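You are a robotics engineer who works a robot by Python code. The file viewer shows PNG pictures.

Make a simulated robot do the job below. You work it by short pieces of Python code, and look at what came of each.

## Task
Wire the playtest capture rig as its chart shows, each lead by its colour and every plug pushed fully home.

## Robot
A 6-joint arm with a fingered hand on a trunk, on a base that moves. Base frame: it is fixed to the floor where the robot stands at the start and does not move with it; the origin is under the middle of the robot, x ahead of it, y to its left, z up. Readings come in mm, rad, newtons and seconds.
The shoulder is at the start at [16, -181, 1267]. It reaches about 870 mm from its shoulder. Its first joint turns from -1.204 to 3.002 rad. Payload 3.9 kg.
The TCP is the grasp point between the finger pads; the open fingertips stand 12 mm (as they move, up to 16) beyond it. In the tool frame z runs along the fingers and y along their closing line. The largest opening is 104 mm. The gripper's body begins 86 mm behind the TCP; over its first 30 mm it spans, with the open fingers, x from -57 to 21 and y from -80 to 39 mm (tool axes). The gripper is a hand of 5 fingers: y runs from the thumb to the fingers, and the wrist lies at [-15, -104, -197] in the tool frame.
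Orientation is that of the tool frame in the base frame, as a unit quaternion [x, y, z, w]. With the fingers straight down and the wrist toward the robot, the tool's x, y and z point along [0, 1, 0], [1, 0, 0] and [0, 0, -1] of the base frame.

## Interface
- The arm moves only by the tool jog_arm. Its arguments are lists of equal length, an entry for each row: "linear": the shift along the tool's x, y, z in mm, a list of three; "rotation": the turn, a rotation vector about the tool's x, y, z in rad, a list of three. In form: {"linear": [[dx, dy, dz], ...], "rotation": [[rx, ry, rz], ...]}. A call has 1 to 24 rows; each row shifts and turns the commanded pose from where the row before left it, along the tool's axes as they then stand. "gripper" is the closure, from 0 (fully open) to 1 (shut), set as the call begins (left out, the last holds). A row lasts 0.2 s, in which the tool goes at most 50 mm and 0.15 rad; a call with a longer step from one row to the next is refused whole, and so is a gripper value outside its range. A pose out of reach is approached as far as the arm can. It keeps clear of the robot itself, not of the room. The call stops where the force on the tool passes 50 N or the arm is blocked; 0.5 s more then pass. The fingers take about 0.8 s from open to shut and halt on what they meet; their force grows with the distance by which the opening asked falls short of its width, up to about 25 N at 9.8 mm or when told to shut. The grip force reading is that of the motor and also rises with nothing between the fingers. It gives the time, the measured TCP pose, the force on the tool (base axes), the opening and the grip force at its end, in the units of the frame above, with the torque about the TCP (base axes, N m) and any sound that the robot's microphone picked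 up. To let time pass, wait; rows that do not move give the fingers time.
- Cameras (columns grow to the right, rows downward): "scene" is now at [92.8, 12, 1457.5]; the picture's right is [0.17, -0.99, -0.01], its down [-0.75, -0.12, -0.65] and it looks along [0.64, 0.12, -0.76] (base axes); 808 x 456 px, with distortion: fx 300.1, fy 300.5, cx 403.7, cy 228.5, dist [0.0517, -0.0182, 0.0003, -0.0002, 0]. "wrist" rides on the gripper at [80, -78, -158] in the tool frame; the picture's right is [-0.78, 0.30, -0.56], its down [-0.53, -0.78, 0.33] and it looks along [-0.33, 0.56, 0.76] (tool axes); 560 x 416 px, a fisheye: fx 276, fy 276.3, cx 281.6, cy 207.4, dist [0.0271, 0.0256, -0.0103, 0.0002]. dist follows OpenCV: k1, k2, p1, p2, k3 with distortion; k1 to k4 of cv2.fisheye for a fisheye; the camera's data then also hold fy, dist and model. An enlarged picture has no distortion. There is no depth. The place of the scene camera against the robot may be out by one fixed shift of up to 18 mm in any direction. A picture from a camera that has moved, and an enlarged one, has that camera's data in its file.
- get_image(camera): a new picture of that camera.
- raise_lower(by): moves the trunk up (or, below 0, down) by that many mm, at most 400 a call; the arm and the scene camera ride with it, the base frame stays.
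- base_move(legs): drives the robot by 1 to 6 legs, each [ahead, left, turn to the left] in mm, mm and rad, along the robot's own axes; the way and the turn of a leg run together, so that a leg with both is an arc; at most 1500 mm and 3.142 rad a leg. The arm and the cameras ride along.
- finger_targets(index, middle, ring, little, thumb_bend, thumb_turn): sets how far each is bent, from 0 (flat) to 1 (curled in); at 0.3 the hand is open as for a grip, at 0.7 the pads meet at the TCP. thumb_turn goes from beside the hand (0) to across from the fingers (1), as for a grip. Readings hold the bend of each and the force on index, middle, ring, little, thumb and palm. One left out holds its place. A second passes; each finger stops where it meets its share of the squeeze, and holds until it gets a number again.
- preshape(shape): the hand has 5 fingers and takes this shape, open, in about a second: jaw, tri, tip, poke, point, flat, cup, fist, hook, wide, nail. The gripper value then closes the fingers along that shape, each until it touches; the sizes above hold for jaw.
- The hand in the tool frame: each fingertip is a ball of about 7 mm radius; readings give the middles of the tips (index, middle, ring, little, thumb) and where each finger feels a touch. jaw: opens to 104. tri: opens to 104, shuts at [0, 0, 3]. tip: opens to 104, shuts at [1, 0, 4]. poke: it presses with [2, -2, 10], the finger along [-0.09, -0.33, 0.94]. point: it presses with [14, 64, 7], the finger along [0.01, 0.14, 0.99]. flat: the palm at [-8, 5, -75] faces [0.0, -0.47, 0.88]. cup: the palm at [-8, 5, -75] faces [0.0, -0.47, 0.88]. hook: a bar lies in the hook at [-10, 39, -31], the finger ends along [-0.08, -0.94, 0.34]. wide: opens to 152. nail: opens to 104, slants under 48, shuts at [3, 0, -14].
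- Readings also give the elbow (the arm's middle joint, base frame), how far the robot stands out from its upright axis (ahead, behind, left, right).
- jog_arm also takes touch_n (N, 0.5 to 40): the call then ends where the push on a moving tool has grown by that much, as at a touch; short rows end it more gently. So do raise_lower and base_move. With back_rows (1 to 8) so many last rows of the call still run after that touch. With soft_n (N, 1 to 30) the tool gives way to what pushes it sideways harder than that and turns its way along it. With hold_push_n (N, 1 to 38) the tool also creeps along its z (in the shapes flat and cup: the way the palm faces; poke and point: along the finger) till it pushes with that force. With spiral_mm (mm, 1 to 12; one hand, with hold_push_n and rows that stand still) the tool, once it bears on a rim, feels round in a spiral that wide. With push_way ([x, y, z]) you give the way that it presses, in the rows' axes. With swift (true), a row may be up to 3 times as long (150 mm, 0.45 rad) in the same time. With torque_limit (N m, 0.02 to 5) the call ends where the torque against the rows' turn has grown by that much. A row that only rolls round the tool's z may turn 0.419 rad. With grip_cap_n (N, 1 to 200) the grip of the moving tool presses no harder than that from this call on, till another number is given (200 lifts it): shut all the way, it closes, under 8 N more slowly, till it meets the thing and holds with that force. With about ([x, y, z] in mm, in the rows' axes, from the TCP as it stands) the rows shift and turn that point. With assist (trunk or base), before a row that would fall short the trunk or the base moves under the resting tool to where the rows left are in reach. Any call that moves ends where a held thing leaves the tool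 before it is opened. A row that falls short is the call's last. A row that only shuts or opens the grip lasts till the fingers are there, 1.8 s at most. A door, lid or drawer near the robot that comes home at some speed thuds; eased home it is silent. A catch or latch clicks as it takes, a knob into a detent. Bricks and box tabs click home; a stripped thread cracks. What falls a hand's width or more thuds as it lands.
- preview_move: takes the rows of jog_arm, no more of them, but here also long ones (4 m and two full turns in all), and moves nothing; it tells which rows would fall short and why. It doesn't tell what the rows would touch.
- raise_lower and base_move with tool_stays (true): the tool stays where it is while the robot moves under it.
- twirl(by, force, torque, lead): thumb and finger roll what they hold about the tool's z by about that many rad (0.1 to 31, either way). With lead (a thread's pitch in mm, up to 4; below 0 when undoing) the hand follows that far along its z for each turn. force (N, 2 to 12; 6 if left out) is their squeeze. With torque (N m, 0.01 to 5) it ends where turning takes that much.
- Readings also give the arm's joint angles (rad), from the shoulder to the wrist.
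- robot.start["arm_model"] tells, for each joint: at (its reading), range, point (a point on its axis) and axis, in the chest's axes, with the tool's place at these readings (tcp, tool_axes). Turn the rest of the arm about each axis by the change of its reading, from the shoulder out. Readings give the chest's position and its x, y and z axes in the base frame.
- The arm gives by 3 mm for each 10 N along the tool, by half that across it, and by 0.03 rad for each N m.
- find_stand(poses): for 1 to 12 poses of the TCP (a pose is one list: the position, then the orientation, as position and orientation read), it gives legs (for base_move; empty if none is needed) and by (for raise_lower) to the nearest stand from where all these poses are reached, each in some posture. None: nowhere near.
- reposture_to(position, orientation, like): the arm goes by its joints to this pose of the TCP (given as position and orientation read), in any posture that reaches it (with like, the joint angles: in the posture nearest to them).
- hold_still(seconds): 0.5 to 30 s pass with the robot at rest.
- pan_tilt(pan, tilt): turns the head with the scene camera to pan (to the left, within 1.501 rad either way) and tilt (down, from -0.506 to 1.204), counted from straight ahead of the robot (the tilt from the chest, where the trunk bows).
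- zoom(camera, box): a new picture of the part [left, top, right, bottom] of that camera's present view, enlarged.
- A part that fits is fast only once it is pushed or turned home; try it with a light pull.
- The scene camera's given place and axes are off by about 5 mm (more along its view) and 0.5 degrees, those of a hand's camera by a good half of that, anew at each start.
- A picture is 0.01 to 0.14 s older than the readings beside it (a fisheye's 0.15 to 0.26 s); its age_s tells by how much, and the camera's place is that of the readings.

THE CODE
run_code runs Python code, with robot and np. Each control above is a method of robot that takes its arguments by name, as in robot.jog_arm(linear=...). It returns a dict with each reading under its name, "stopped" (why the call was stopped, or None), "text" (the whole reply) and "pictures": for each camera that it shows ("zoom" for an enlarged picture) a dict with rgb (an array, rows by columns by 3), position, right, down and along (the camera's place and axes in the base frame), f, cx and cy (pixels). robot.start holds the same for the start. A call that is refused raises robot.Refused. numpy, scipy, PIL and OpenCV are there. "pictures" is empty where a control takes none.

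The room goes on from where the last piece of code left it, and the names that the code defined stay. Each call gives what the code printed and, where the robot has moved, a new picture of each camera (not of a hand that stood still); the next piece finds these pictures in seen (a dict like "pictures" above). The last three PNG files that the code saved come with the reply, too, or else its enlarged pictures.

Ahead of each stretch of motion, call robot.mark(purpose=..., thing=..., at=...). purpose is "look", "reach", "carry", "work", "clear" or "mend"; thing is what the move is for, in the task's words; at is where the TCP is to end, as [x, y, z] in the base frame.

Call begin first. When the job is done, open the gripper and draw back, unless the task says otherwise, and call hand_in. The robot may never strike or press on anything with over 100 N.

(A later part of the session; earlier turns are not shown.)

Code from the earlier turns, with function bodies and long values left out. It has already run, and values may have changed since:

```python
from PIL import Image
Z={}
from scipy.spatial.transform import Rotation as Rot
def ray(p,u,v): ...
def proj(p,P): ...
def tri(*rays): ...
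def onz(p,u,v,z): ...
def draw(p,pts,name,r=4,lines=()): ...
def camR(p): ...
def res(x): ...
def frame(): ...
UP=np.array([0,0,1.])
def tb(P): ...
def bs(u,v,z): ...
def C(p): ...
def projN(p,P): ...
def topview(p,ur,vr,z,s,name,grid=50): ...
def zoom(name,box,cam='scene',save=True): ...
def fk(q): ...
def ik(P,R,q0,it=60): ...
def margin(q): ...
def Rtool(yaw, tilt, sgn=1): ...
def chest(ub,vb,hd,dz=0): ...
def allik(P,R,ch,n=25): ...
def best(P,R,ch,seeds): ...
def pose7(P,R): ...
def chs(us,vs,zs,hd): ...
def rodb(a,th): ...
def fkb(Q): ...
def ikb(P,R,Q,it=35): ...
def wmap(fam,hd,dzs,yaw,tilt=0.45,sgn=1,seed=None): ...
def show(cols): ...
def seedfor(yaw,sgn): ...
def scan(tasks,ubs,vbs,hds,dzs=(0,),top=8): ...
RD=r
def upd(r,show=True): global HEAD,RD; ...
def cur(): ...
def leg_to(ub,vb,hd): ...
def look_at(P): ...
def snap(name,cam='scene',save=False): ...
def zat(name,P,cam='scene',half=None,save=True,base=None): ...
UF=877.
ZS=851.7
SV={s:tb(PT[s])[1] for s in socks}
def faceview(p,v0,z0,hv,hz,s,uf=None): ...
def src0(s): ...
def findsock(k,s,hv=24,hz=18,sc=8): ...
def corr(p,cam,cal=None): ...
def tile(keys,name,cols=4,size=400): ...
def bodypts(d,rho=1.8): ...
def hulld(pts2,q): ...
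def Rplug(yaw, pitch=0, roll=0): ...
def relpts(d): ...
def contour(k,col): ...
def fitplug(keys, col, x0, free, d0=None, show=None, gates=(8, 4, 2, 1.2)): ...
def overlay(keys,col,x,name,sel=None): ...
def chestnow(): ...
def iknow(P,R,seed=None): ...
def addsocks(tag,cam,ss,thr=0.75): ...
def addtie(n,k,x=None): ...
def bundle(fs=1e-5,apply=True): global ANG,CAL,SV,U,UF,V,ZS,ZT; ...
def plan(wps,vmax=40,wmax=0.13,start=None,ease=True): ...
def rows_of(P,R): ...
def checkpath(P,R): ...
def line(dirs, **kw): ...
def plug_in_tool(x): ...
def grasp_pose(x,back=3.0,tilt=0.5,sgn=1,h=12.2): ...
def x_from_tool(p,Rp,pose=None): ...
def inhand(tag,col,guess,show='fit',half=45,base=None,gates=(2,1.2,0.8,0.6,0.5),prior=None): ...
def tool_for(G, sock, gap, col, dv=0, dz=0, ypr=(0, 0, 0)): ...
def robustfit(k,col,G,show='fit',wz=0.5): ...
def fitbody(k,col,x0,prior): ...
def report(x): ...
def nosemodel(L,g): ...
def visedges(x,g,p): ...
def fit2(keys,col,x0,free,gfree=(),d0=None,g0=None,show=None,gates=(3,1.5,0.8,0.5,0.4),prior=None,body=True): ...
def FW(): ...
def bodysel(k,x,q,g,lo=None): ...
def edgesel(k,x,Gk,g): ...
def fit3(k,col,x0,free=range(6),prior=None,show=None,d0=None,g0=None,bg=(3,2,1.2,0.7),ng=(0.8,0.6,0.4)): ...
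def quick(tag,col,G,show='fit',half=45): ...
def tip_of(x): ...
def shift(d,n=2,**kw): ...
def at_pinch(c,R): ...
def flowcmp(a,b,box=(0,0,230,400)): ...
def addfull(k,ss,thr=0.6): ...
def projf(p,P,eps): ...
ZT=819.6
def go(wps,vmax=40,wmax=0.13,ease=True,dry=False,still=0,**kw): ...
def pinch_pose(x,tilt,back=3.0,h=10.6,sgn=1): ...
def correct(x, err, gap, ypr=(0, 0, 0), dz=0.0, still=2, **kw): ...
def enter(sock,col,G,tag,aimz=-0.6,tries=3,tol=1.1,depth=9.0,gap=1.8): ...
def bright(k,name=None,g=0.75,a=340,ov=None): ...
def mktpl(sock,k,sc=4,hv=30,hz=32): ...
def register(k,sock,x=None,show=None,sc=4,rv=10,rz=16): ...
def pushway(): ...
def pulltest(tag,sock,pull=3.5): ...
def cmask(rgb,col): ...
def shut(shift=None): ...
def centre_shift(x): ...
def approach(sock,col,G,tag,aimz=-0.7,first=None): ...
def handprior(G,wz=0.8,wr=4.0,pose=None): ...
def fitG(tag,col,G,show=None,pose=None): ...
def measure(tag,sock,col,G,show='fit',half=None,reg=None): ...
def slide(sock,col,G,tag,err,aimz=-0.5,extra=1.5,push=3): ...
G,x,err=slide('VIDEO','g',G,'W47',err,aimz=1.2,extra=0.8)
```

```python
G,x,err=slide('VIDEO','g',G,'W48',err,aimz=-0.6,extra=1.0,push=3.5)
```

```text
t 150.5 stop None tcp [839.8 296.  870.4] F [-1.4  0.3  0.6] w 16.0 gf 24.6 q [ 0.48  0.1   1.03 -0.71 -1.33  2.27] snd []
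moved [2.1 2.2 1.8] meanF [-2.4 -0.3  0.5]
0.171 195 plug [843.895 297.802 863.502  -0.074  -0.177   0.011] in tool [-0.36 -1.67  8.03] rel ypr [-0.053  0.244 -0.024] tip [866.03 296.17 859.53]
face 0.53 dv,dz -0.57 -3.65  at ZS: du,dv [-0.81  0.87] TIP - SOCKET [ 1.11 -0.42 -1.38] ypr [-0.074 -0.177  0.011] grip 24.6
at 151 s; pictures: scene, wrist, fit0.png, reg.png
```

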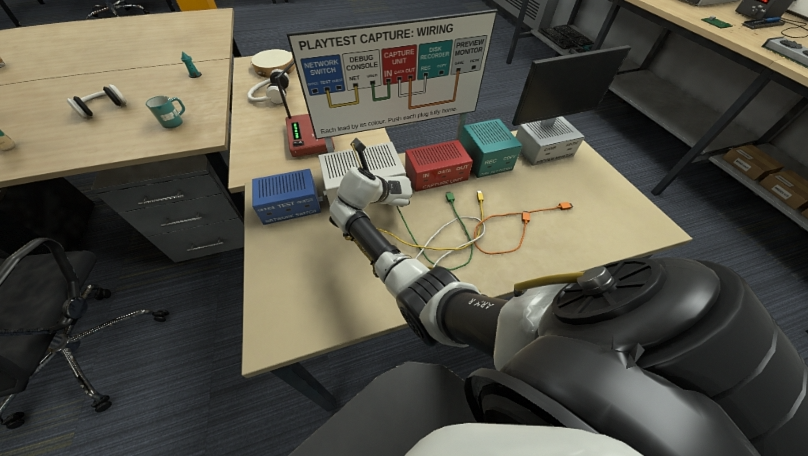

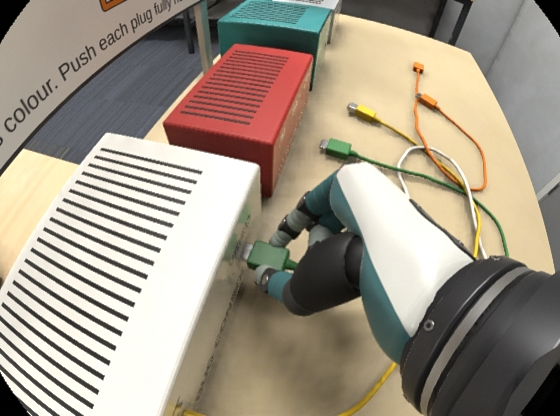

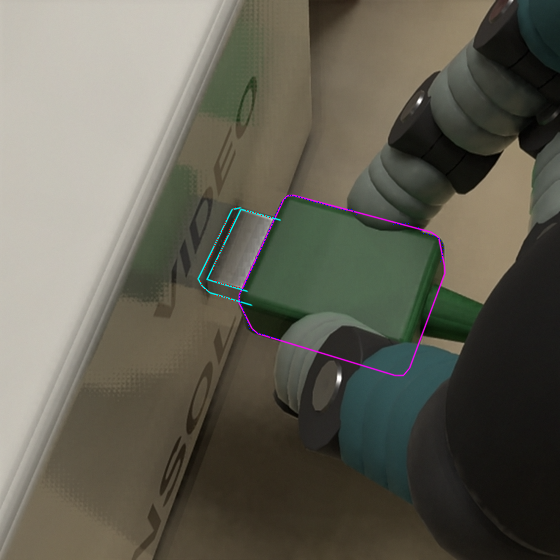

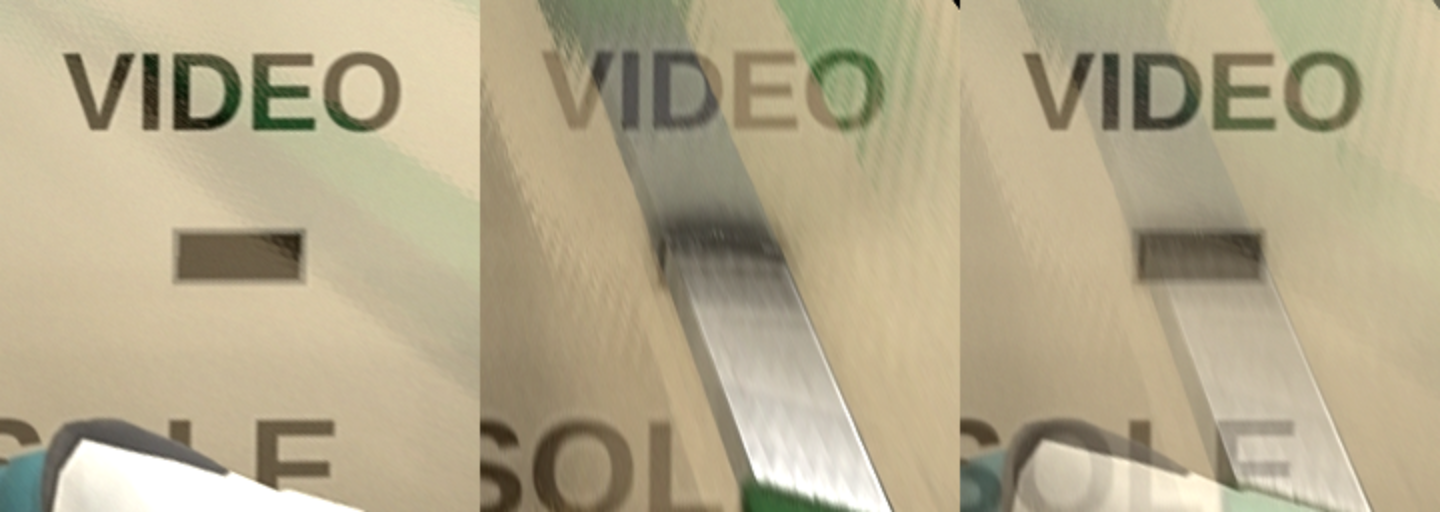

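```python
def level(x,push=5,frac=0.9):
    d=np.array([0,26*np.sin(x[3]),26*np.sin(x[4])])*frac;n=max(2,int(np.ceil(np.linalg.norm(d)/0.9)))
    u0=tb(cur()[0]);r=line([bs(*d)/n]*n+[0*UP]*2,hold_push_n=push,push_way=pushway());print('moved',(tb(cur()[0])-u0).round(1),'meanF',tb(r['mean force']).round(1))
    return r
def press(n,rows=7,d=(0,0,0)):
    u0=tb(cur()[0]);r=line([bs(*d)/2]*2+[0*UP]*(rows-2),hold_push_n=n,push_way=pushway());print('moved',(tb(cur()[0])-u0).round(1),'meanF',tb(r['mean force']).round(1),'torque',tb(r['torque']).round(2))
    return r
r=level(x)
G,x,err=measure('W49','VIDEO','g',G,'fit0')
```

```text
t 152.2 stop None tcp [841.6 295.3 865.7] F [-3.3  2.4  1.6] w 15.5 gf 24.9 q [ 0.48  0.1   1.   -0.71 -1.31  2.28] snd []
moved [ 1.8 -0.7 -4.7] meanF [-3.8  2.6  1.8]
BAD FIT 0.22 0.219 180 plug [844.137 297.252 858.792  -0.083  -0.179   0.01 ] in tool [-1.66 -1.79  7.2 ] rel ypr [-0.067  0.244 -0.025] tip [866.24 295.4  854.78]
face 0.54 dv,dz 0.18 -0.49  at ZS: du,dv [-0.11  0.37] TIP - SOCKET [ 0.62 -0.69 -6.13] ypr [-0.083 -0.179  0.01 ] grip 24.9
at 152 s; pictures: scene, wrist, fit0.png
```

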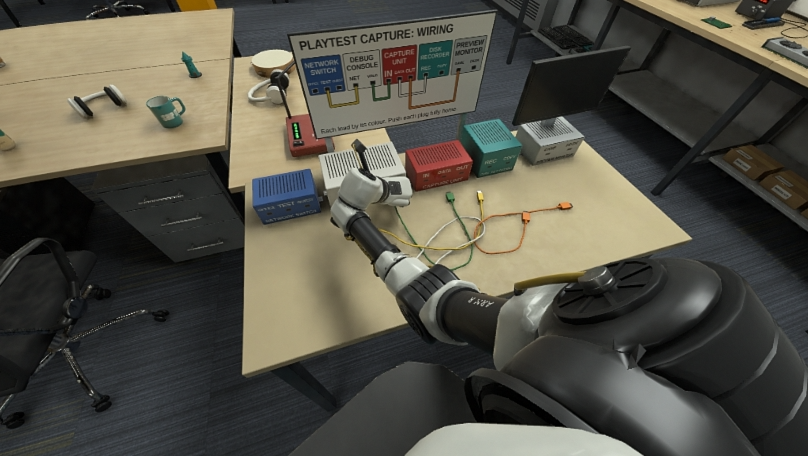

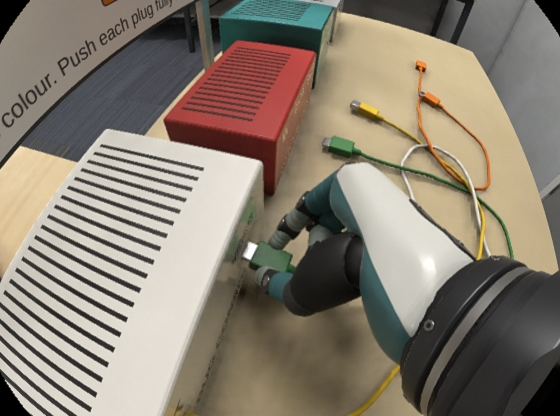

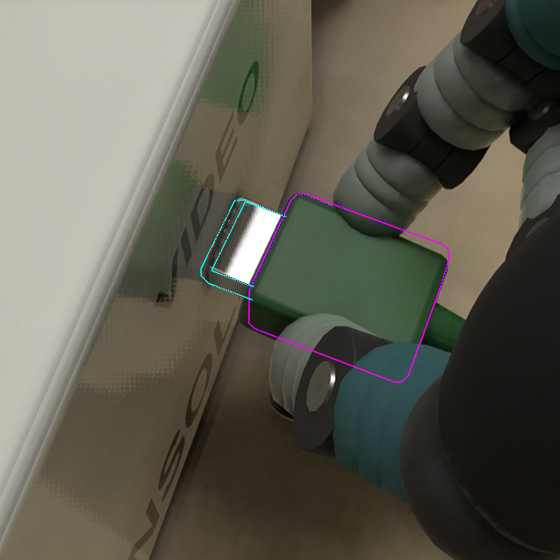

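```python
G=(G[0],cur()[1].T@Rplug(-0.08,0.02,0));G=(np.array([G[0][0],G[0][1],8.0]),G[1])
x,e,m=fitG('W49','g',G,'fit1');G=report(x)
r=press(10)
zat('W50',bs(UF-10,SV['VIDEO'],ZS),'wrist',half=45,base=FW())
```

```text
plug [844.589 298.364 858.614  -0.093   0.139   0.058] in tool [-1.42 -2.91  7.61] rel ypr [-0.066 -0.074  0.023] tip [866.82 296.28 861.74]
t 153.7 stop None tcp [843.4 295.  865.4] F [-9.5  4.2  3.5] w 15.4 gf 25.0 q [ 0.5   0.1   0.98 -0.71 -1.31  2.28] snd []
moved [ 1.8 -0.3 -0.3] meanF [-7.1  3.4  2.2] torque [-0.01 -0.01  0.  ]
at 154 s; pictures: scene, wrist, fit1.png, W50.png
```

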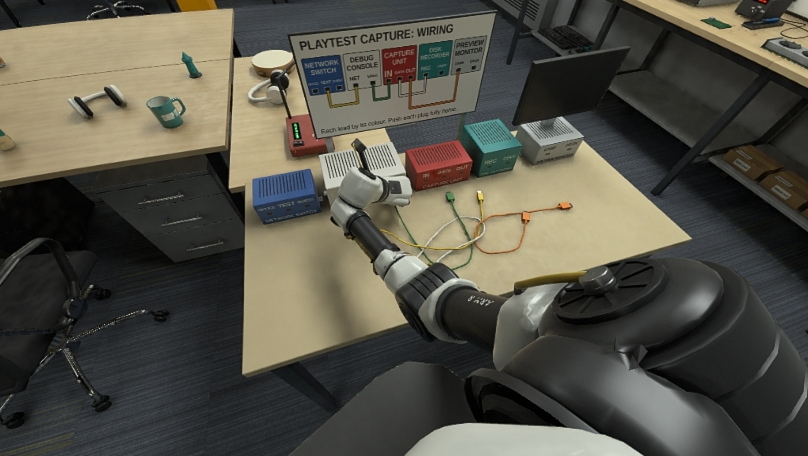

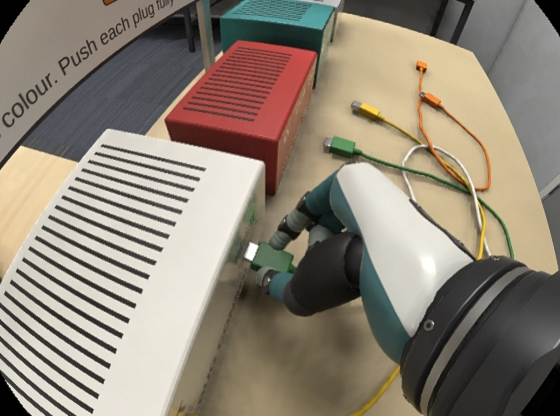

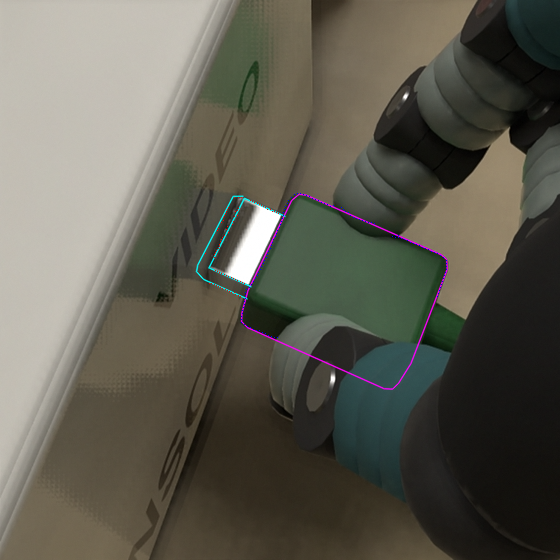

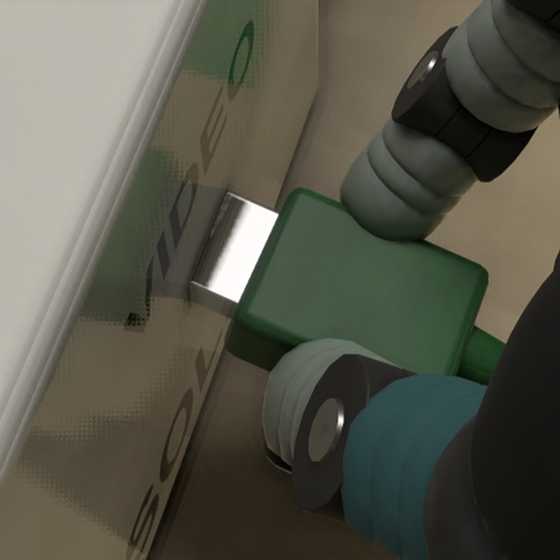

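```python
def adjust(d,dypr=(0,0,0),push=10,n=4,still=4,sock='VIDEO'):
    P,R=cur();tip=bs(UF,SV[sock],ZS);dR=Rplug(*dypr)@Rplug(0).T
    Ps,Rs=[P],[R]
    for i in range(1,n+1):
        Q=Rot.from_rotvec(Rot.from_matrix(dR).as_rotvec()*i/n).as_matrix();Ps.append(tip+Q@(P-tip)+bs(*d)*i/n);Rs.append(Q@R)
    L,W=rows_of(np.array(Ps),np.array(Rs));u0=tb(P)
    r=upd(robot.jog_arm(linear=L+[[0,0,0]]*still,rotation=W+[[0,0,0]]*still,hold_push_n=push,push_way=pushway()))
    print('moved',(tb(cur()[0])-u0).round(1),'meanF',tb(r['mean force']).round(1),'torque',tb(r['torque']).round(2));return r
r=adjust((0,3.0,2.0),(0.05,0,0),push=10)
zat('W51',bs(UF-10,SV['VIDEO'],ZS),'wrist',half=45,base=FW())
```

```text
t 155.5 stop None tcp [843.9 295.6 866.6] F [-9.3 -0.3  2.1] w 15.3 gf 24.8 q [ 0.48  0.11  1.02 -0.7  -1.29  2.24] snd []
moved [0.5 0.6 1.2] meanF [-9.8  0.2  2. ] torque [-0.04 -0.01  0.02]
at 156 s; pictures: scene, wrist, W51.png
```

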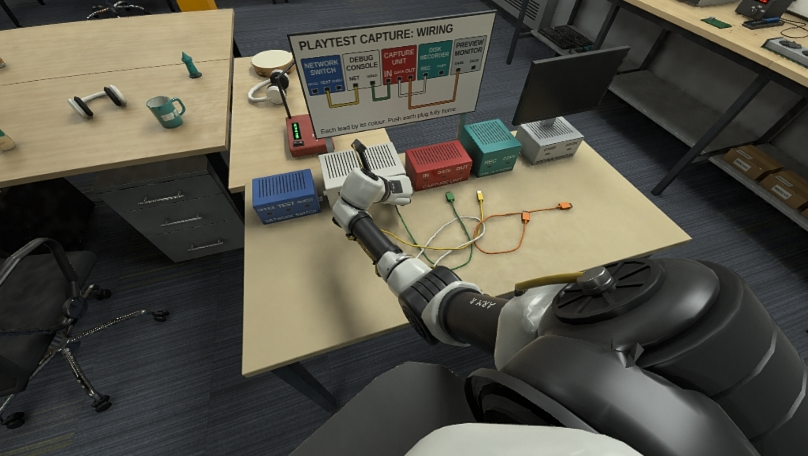

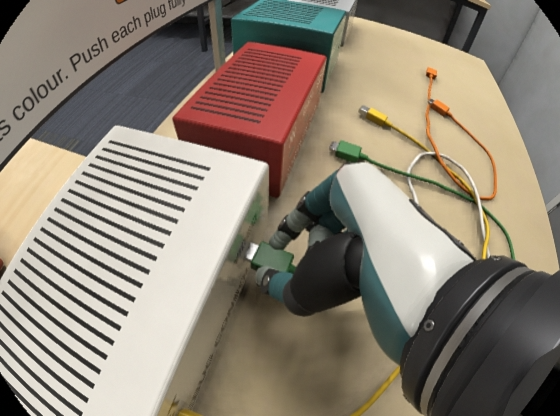

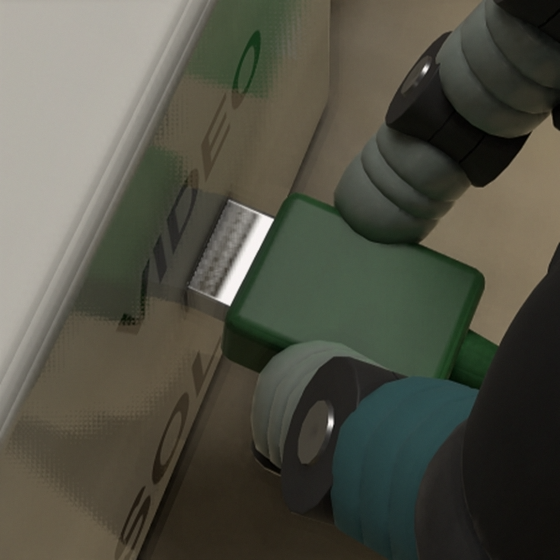

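```python
r=press(17,rows=8,d=(0,0,0.8))
zat('W52',bs(UF-10,SV['VIDEO'],ZS),'wrist',half=45,base=FW())
```

```text
t 157.4 stop None tcp [844.4 295.9 868.7] F [-16.8   2.2   3.7] w 15.3 gf 25.4 q [ 0.49  0.11  1.   -0.7  -1.28  2.24] snd []
moved [0.4 0.2 2.1] meanF [-15.    1.    3.1] torque [-0.09  0.02 -0.06]
at 157 s; pictures: scene, wrist, W52.png
```

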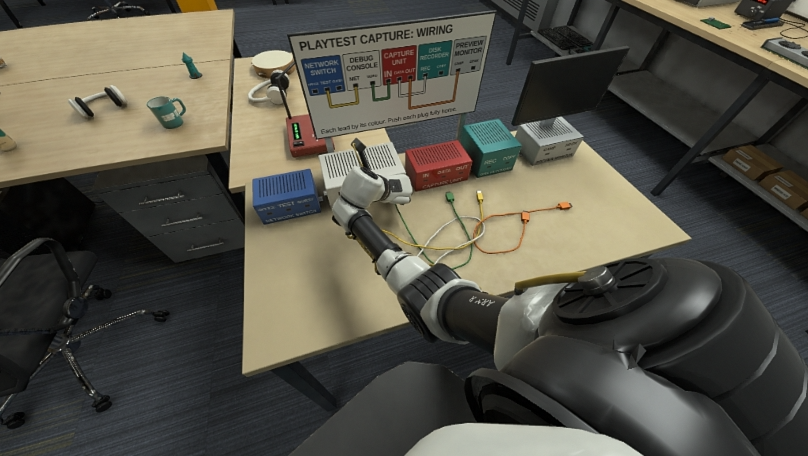

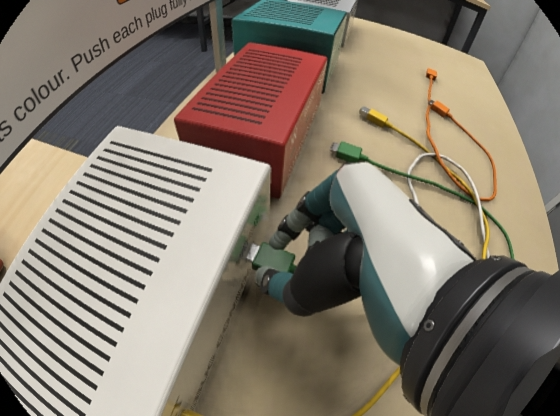

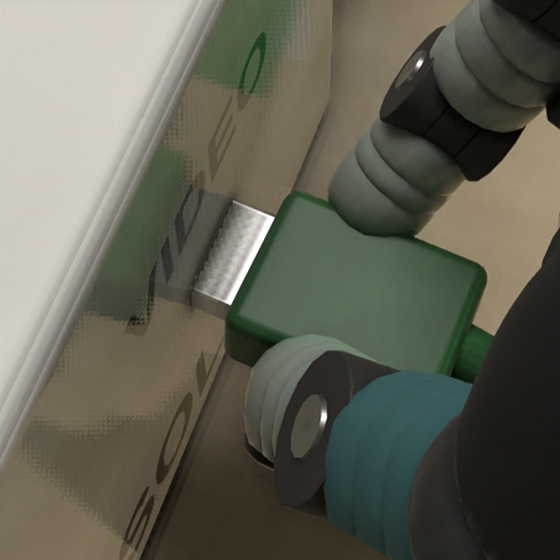

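```python
print(RD['fingertips'][0],RD['fingertips'][4],RD.get('touch'),RD['finger forces'])
for k in('W52',):
    x0=[846,297,ZS,-0.06,0,0]
    xb,e,m=fit3(k,'g',x0,free=[0,1,3,4,5],bg=(3,2,1.2,0.7,0.4),ng=(),prior=lambda x:np.array([x[4]*0.5,x[5]*0.5]),show='fit0');print(k,xb[:6],e,m)
im=topview('W52',(825,880),(270,325),ZS+6.4,10,None,grid=0);im2=topview('W52',(825,880),(270,325),ZS+2.2,10,None,grid=0)
im3=topview('W41p',(815,870),(195,250),ZT+12.9,10,None,grid=0)
Image.fromarray(np.clip(np.hstack([im,im2,im3])*1.4,0,255).astype(np.uint8)).save('top.png')
```

```text
[0.7, 14.2, 3.0] [0.0, -15.4, 3.3] [[1.8, 9.2, 2.1], None, None, None, [0.4, -11.9, 2.5]] [22.5, 0.1, 0.1, 0.0, 23.3, 0.0]
W52 [845.635 297.689 860.908  -0.074   0.007  -0.001] 0.159 136
at 157 s; pictures: fit0.png, top.png
```

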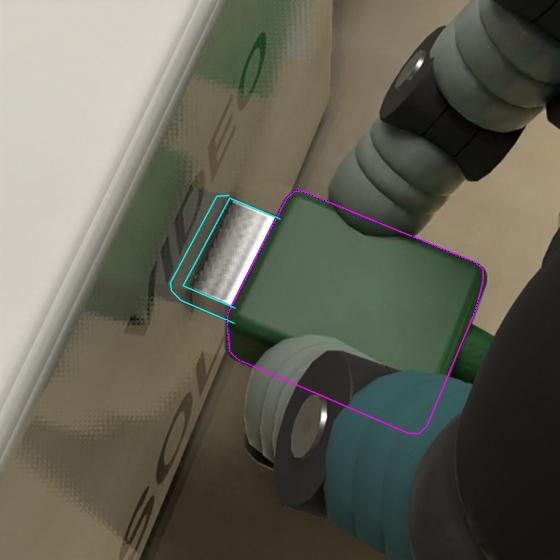

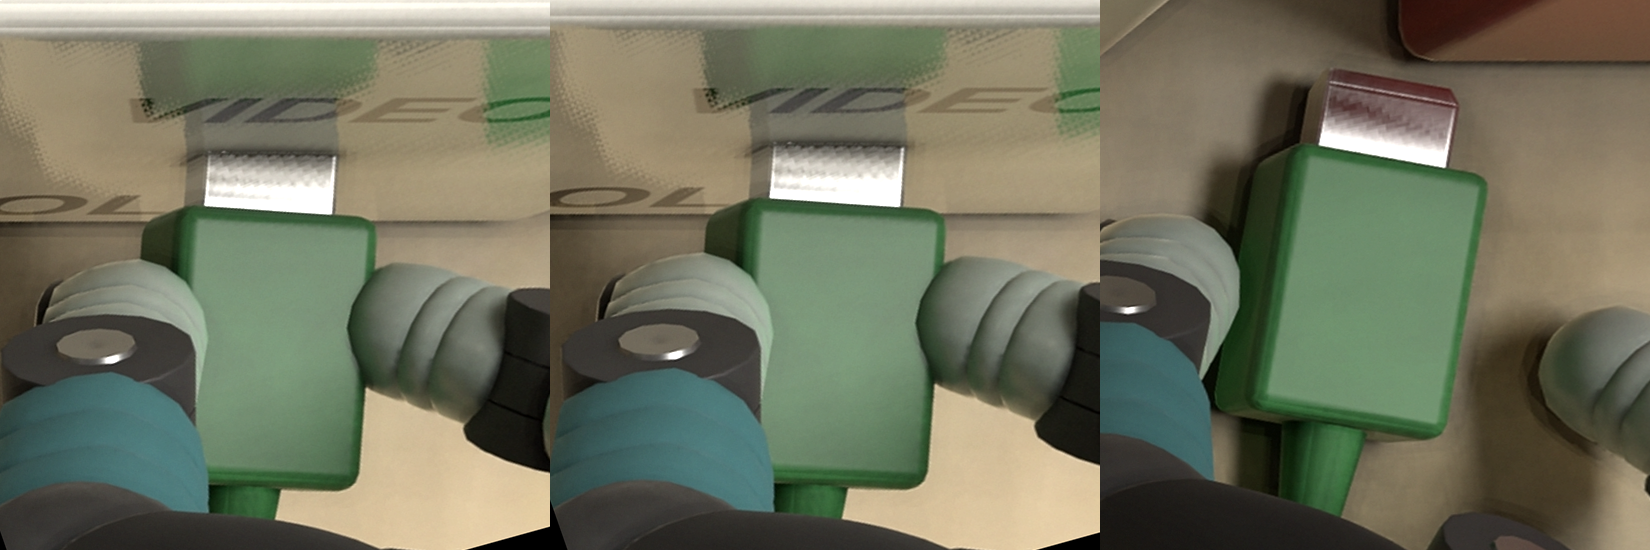

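```python
r=adjust((0,1.3,-1.0),(0.11,0,-0.04),push=7,n=5,still=3)
zat('W53',bs(UF-10,SV['VIDEO'],ZS),'wrist',half=45,base=FW(),save=False)
def tv(k,sock,name='top'):
    v=SV[sock];Image.fromarray(np.clip(np.hstack([topview(k,(825,880),(v-27,v+28),ZS+4,10,None,grid=0),Z[k]['rgb'][:550]])*1.3,0,255).astype(np.uint8)).save(name+'.png')
tv('W53','VIDEO')
```

```text
t 159.1 stop None tcp [841.6 294.6 866.5] F [-6.4  1.7  1.7] w 16.0 gf 24.7 q [ 0.42  0.12  1.08 -0.7  -1.22  2.14] snd []
moved [-2.8 -1.2 -2.2] meanF [-8.6  1.2  2. ] torque [-0.06 -0.03  0.  ]
at 159 s; pictures: scene, wrist, top.png
```

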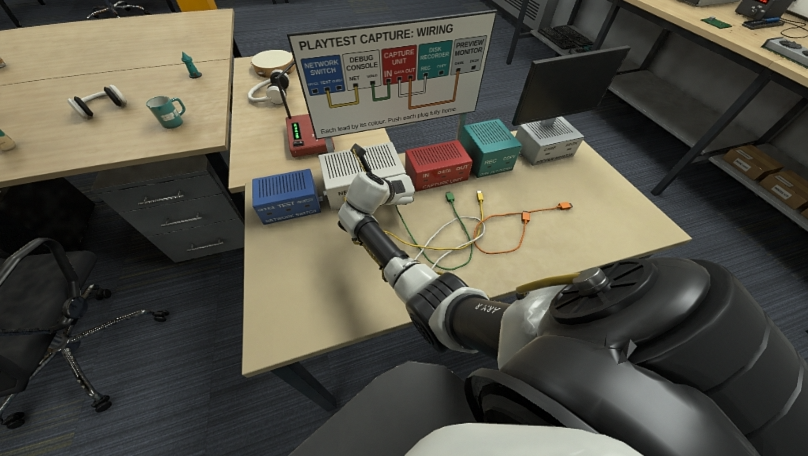

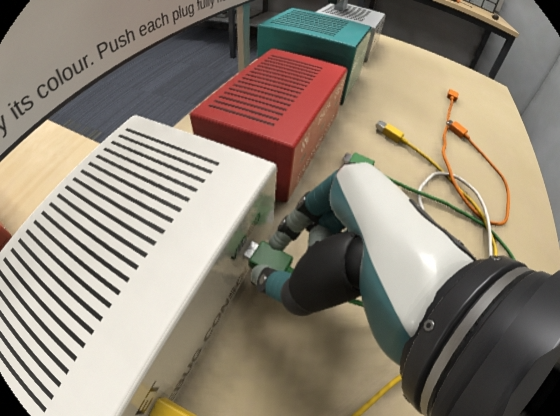

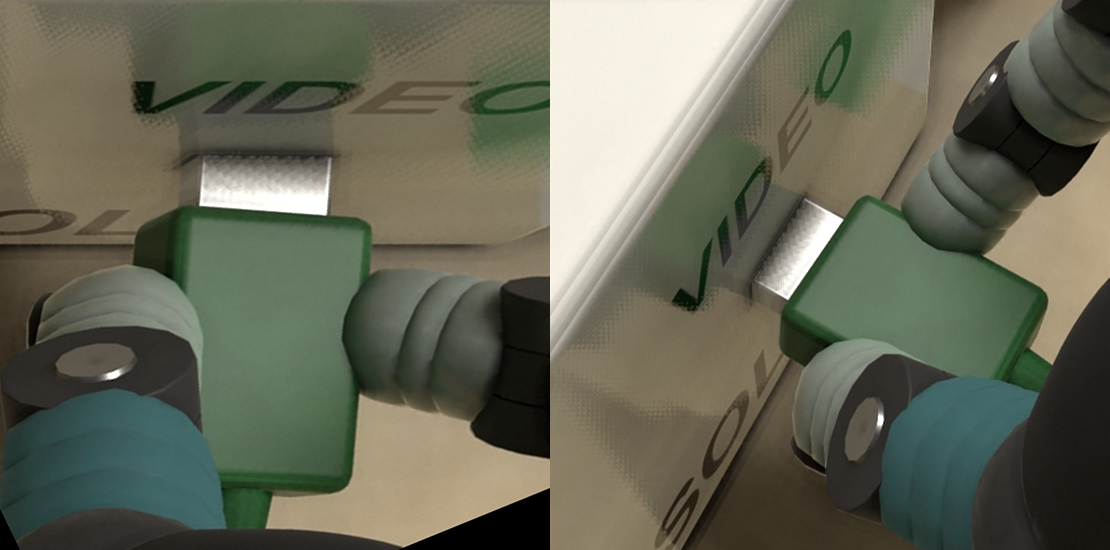

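```python
r=adjust((0,-3.5,0.5),(0,0,-0.06),push=4,n=5,still=3)
zat('W54',bs(UF-10,SV['VIDEO'],ZS),'wrist',half=45,base=FW(),save=False);tv('W54','VIDEO')
print(RD['fingertips'][0],RD['fingertips'][4],RD.get('touch'),RD['finger forces'])
```

```text
t 160.9 stop None tcp [844.  292.9 866.2] F [-2.6  2.4  1.7] w 16.3 gf 24.2 q [ 0.43  0.11  1.05 -0.77 -1.22  2.15] snd []
moved [ 2.4 -1.7 -0.3] meanF [-4.   2.5  1. ] torque [-0.02  0.    0.05]
[0.9, 12.5, 3.3] [2.2, -16.6, 2.0] [[0.9, 10.1, 2.9], None, None, None, [1.1, -11.3, 1.6]] [22.4, 0.0, 0.0, 0.0, 24.7, 0.0]
at 161 s; pictures: scene, wrist, top.png
```

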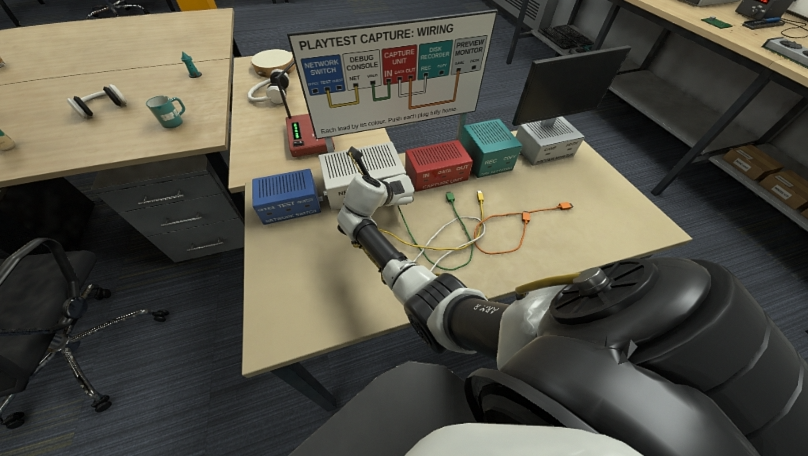

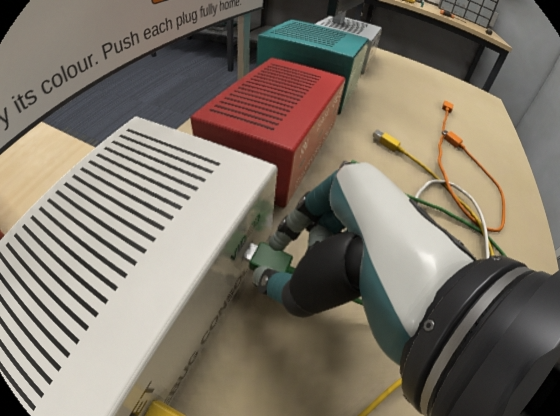

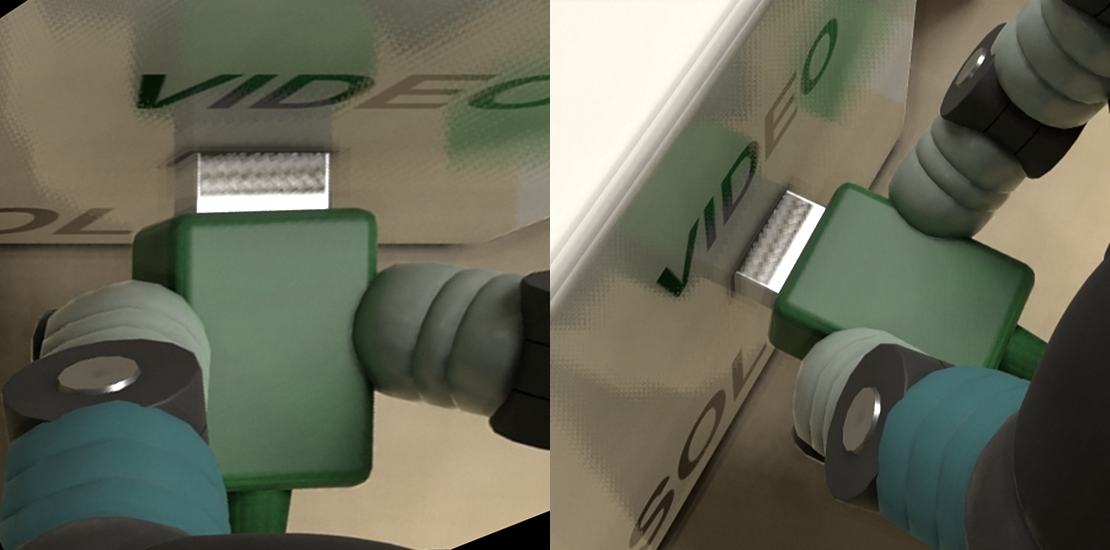

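```python
r=press(20,rows=8)
zat('W55',bs(UF-10,SV['VIDEO'],ZS),'wrist',half=45,base=FW(),save=False);tv('W55','VIDEO')
print(RD['fingertips'][0],RD['fingertips'][4],RD.get('touch'),RD['finger forces'])
```

```text
t 163.1 stop None tcp [849.7 291.6 867.5] F [-16.9  -0.    3.9] w 15.6 gf 25.2 q [ 0.47  0.12  0.99 -0.77 -1.21  2.16] snd []
moved [ 5.7 -1.3  1.3] meanF [-13.1   0.6   3.1] torque [0.1  0.05 0.03]
[0.6, 14.0, 3.2] [-4.1, -14.9, 1.6] [[-0.1, 9.9, 2.9], None, None, None, [-2.9, -10.8, 1.6]] [23.0, 0.1, 0.0, 0.1, 27.2, 0.0]
at 163 s; pictures: scene, wrist, top.png
```

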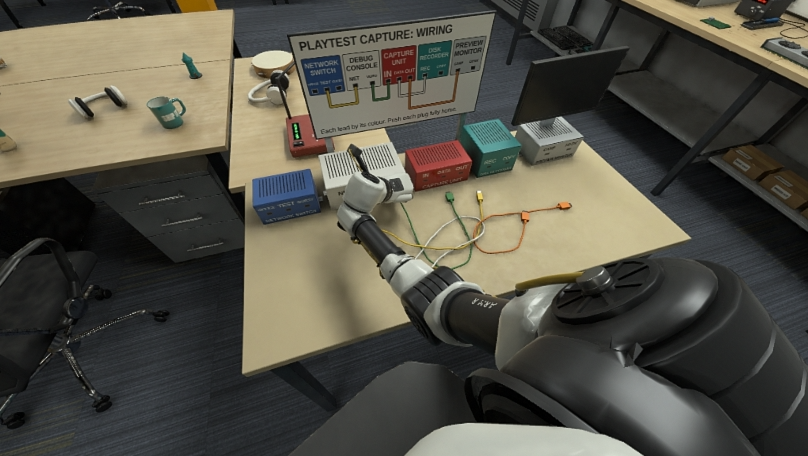

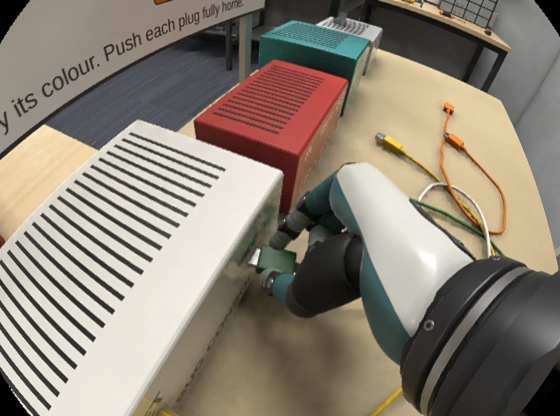

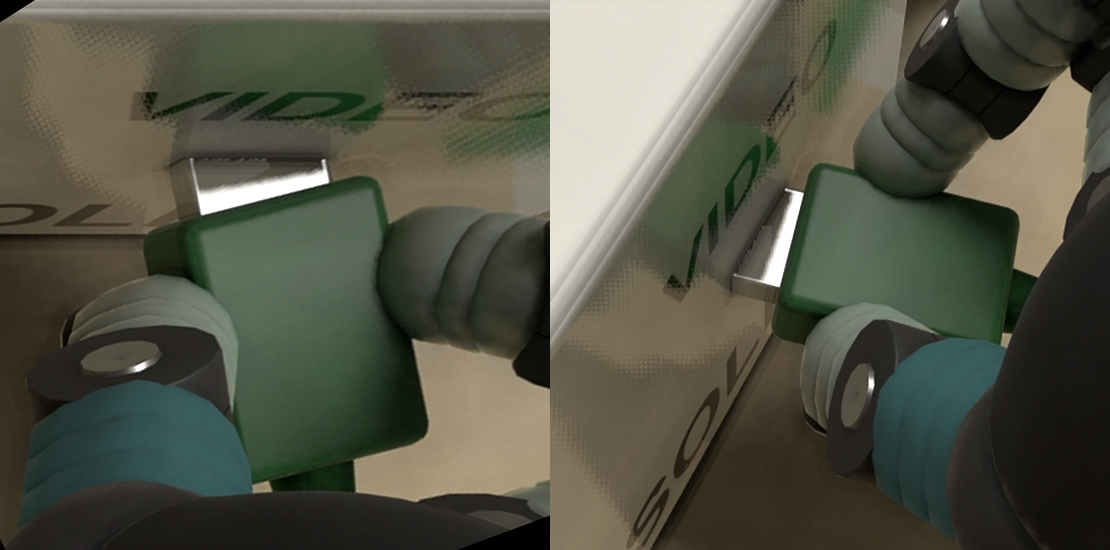

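```python
r=adjust((0,2.0,0),(-0.15,0,0.02),push=8,n=6,still=3)
zat('W56',bs(UF-10,SV['VIDEO'],ZS),'wrist',half=45,base=FW(),save=False);tv('W56','VIDEO')
print(RD['fingertips'][0],RD['fingertips'][4],RD.get('touch'),RD['finger forces'])
```

```text
t 165.2 stop None tcp [849.5 292.9 866.7] F [-9.3 -2.8  3.3] w 15.0 gf 24.8 q [ 0.54  0.09  0.88 -0.81 -1.29  2.3 ] snd []
moved [-0.2  1.3 -0.8] meanF [-8.  -3.3  3. ] torque [0.04 0.05 0.01]
[1.1, 14.5, 3.2] [-5.8, -12.9, 1.2] [[0.0, 12.4, 3.4], None, None, None, [-4.5, -7.9, 2.1]] [25.6, 0.1, 0.0, 0.0, 24.5, 0.0]
at 165 s; pictures: scene, wrist, top.png
```

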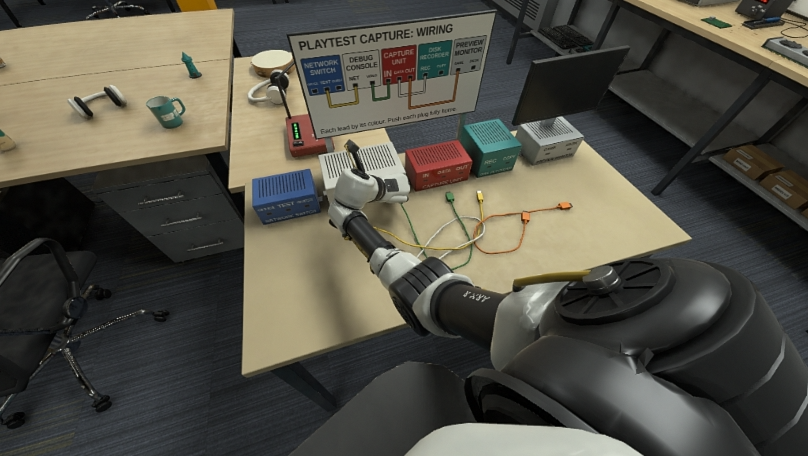

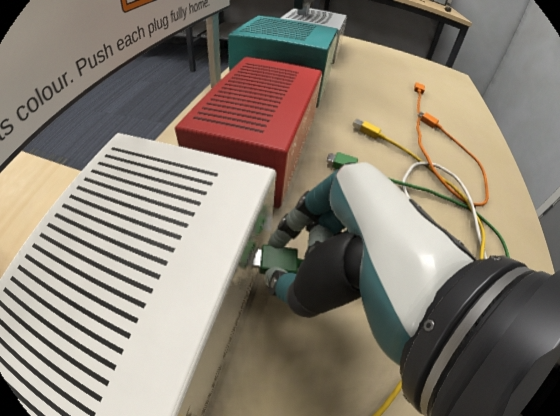

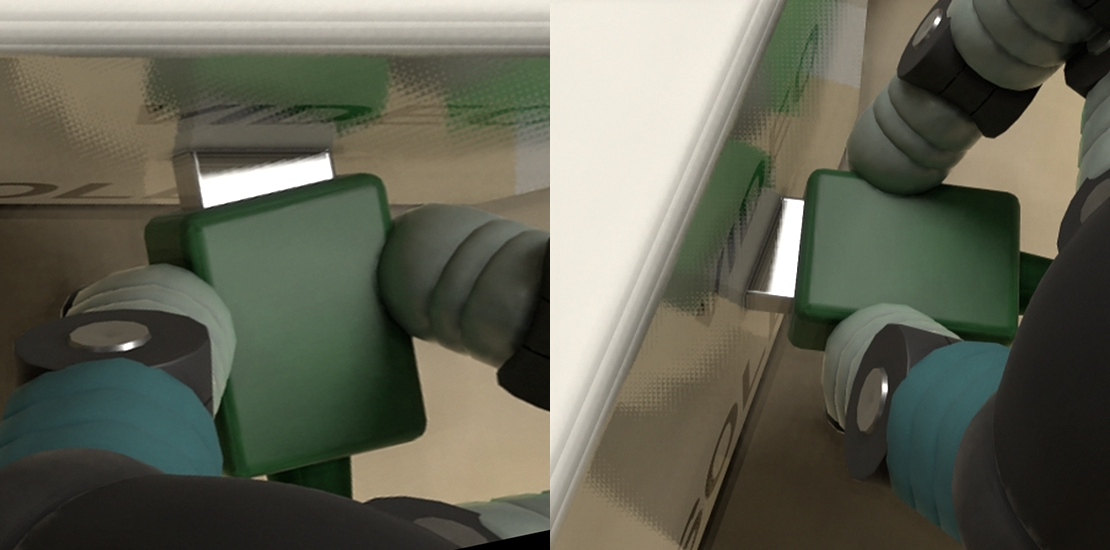

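```python
r=adjust((0,3.5,0.8),(0,0,0),push=3,n=5,still=3)
zat('W57',bs(UF-10,SV['VIDEO'],ZS),'wrist',half=45,base=FW(),save=False);tv('W57','VIDEO')
print(RD['fingertips'][0],RD['fingertips'][4],RD.get('touch'),RD['finger forces'])
```

```text
t 167.0 stop None tcp [847.5 297.2 867.4] F [-4.4 -3.7  0.9] w 15.7 gf 25.5 q [ 0.53  0.09  0.9  -0.81 -1.31  2.3 ] snd []
moved [-2.   4.3  0.7] meanF [-4.5 -4.1  1.1] torque [-0.08  0.02 -0.04]
[1.1, 14.5, 3.2] [-1.2, -13.9, 2.0] [[0.7, 12.2, 4.9], None, None, None, [-0.3, -9.1, 2.5]] [25.1, 0.1, 0.0, 0.1, 20.8, 0.0]
at 167 s; pictures: scene, wrist, top.png
```

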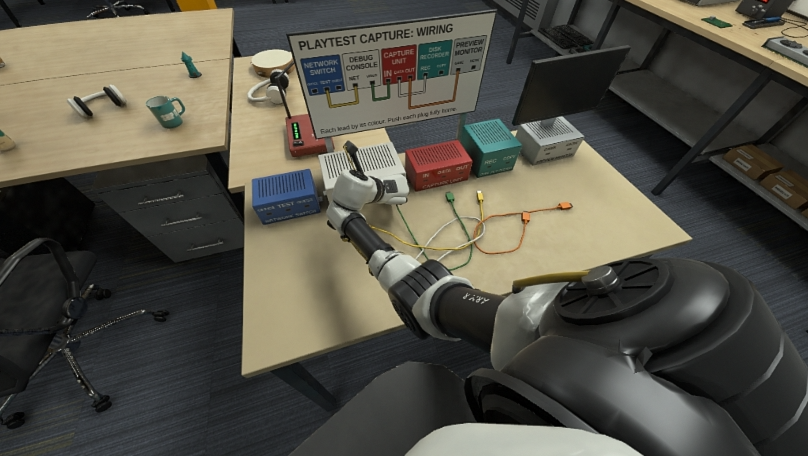

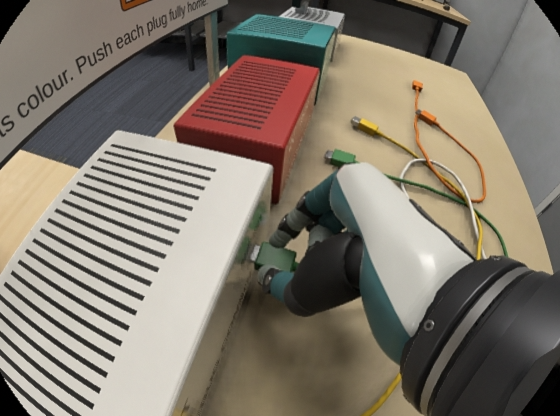

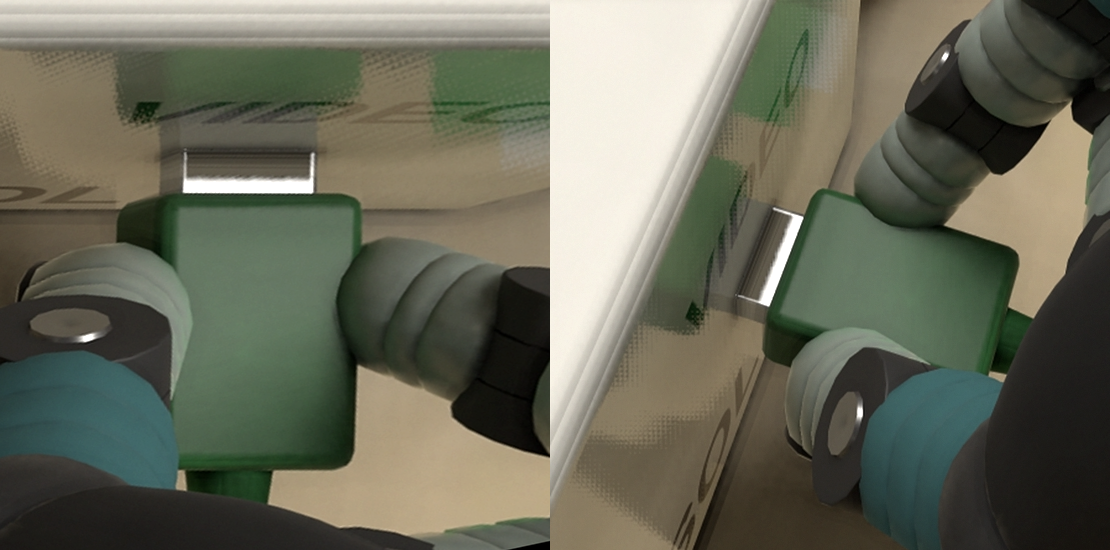

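```python
r=press(18,rows=7,d=(0,-2.2,-0.5))
zat('W58',bs(UF-10,SV['VIDEO'],ZS),'wrist',half=45,base=FW(),save=False);tv('W58','VIDEO')
print(RD['fingertips'][0],RD['fingertips'][4],RD.get('touch'),RD['finger forces'])
```

```text
t 168.7 stop None tcp [851.7 296.1 867.5] F [-13.2  -2.7   4.4] w 16.0 gf 25.4 q [ 0.56  0.09  0.85 -0.81 -1.29  2.31] snd []
moved [ 4.2 -1.1  0.1] meanF [-12.2  -1.9   3.1] torque [ 0.    0.01 -0.04]
[-0.1, 15.1, 4.5] [-4.1, -13.4, 0.6] [[-0.4, 11.7, 2.8], None, None, None, [-4.3, -9.4, 1.7]] [25.9, 0.1, 0.0, 0.0, 24.1, 0.1]
at 169 s; pictures: scene, wrist, top.png
```

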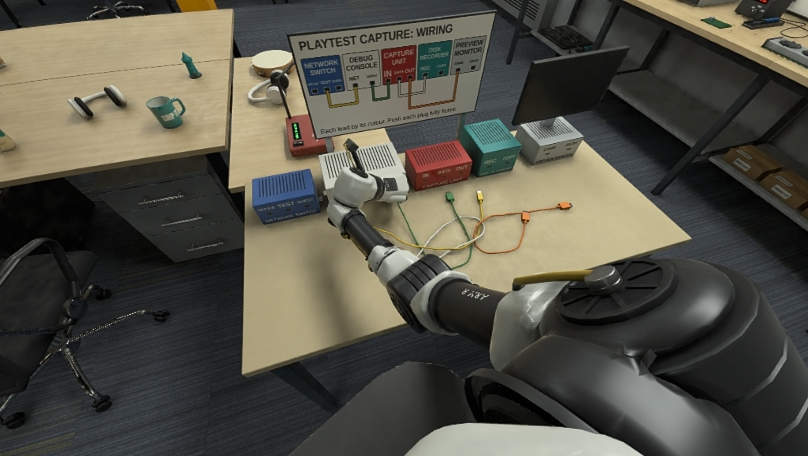

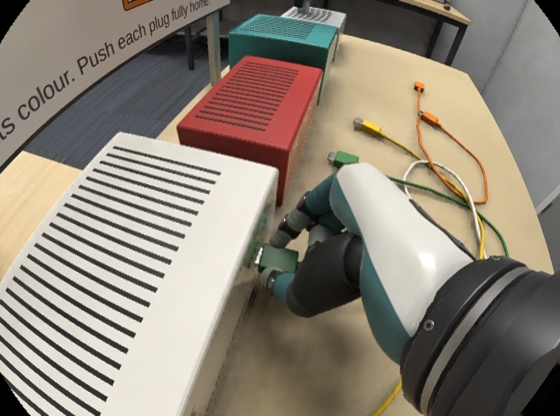

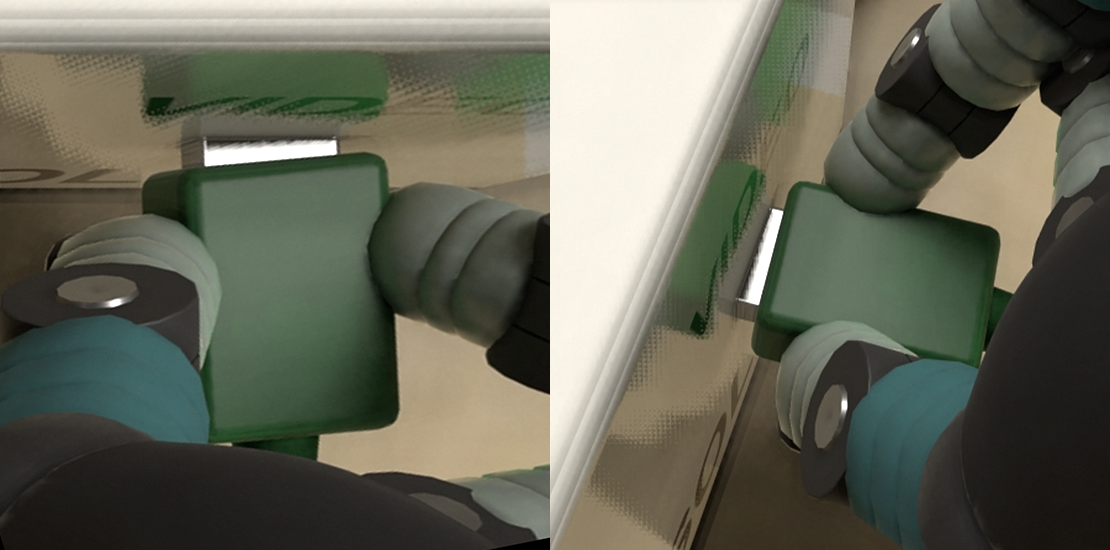

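```python
r=press(20,rows=8,d=(0,1.0,0.5))
zat('W59',bs(UF-10,SV['VIDEO'],ZS),'wrist',half=45,base=FW(),save=False);tv('W59','VIDEO')
print(RD['fingertips'][0],RD['fingertips'][4],RD.get('touch'),RD['finger forces'])
```

```text
t 170.4 stop None tcp [856.2 295.5 869.2] F [-17.5  -0.5   5.2] w 16.8 gf 25.3 q [ 0.58  0.09  0.82 -0.81 -1.28  2.32] snd ['heard: snap']
moved [ 4.5 -0.6  1.7] meanF [-17.3  -2.    4.9] torque [ 0.02  0.09 -0.17]
[0.3, 16.0, 3.9] [-6.4, -13.2, 1.0] [[-0.1, 12.0, 3.3], None, None, None, [-6.0, -9.3, 1.5]] [25.3, 0.0, 0.0, 0.0, 25.0, 0.0]
at 170 s; pictures: scene, wrist, top.png
```

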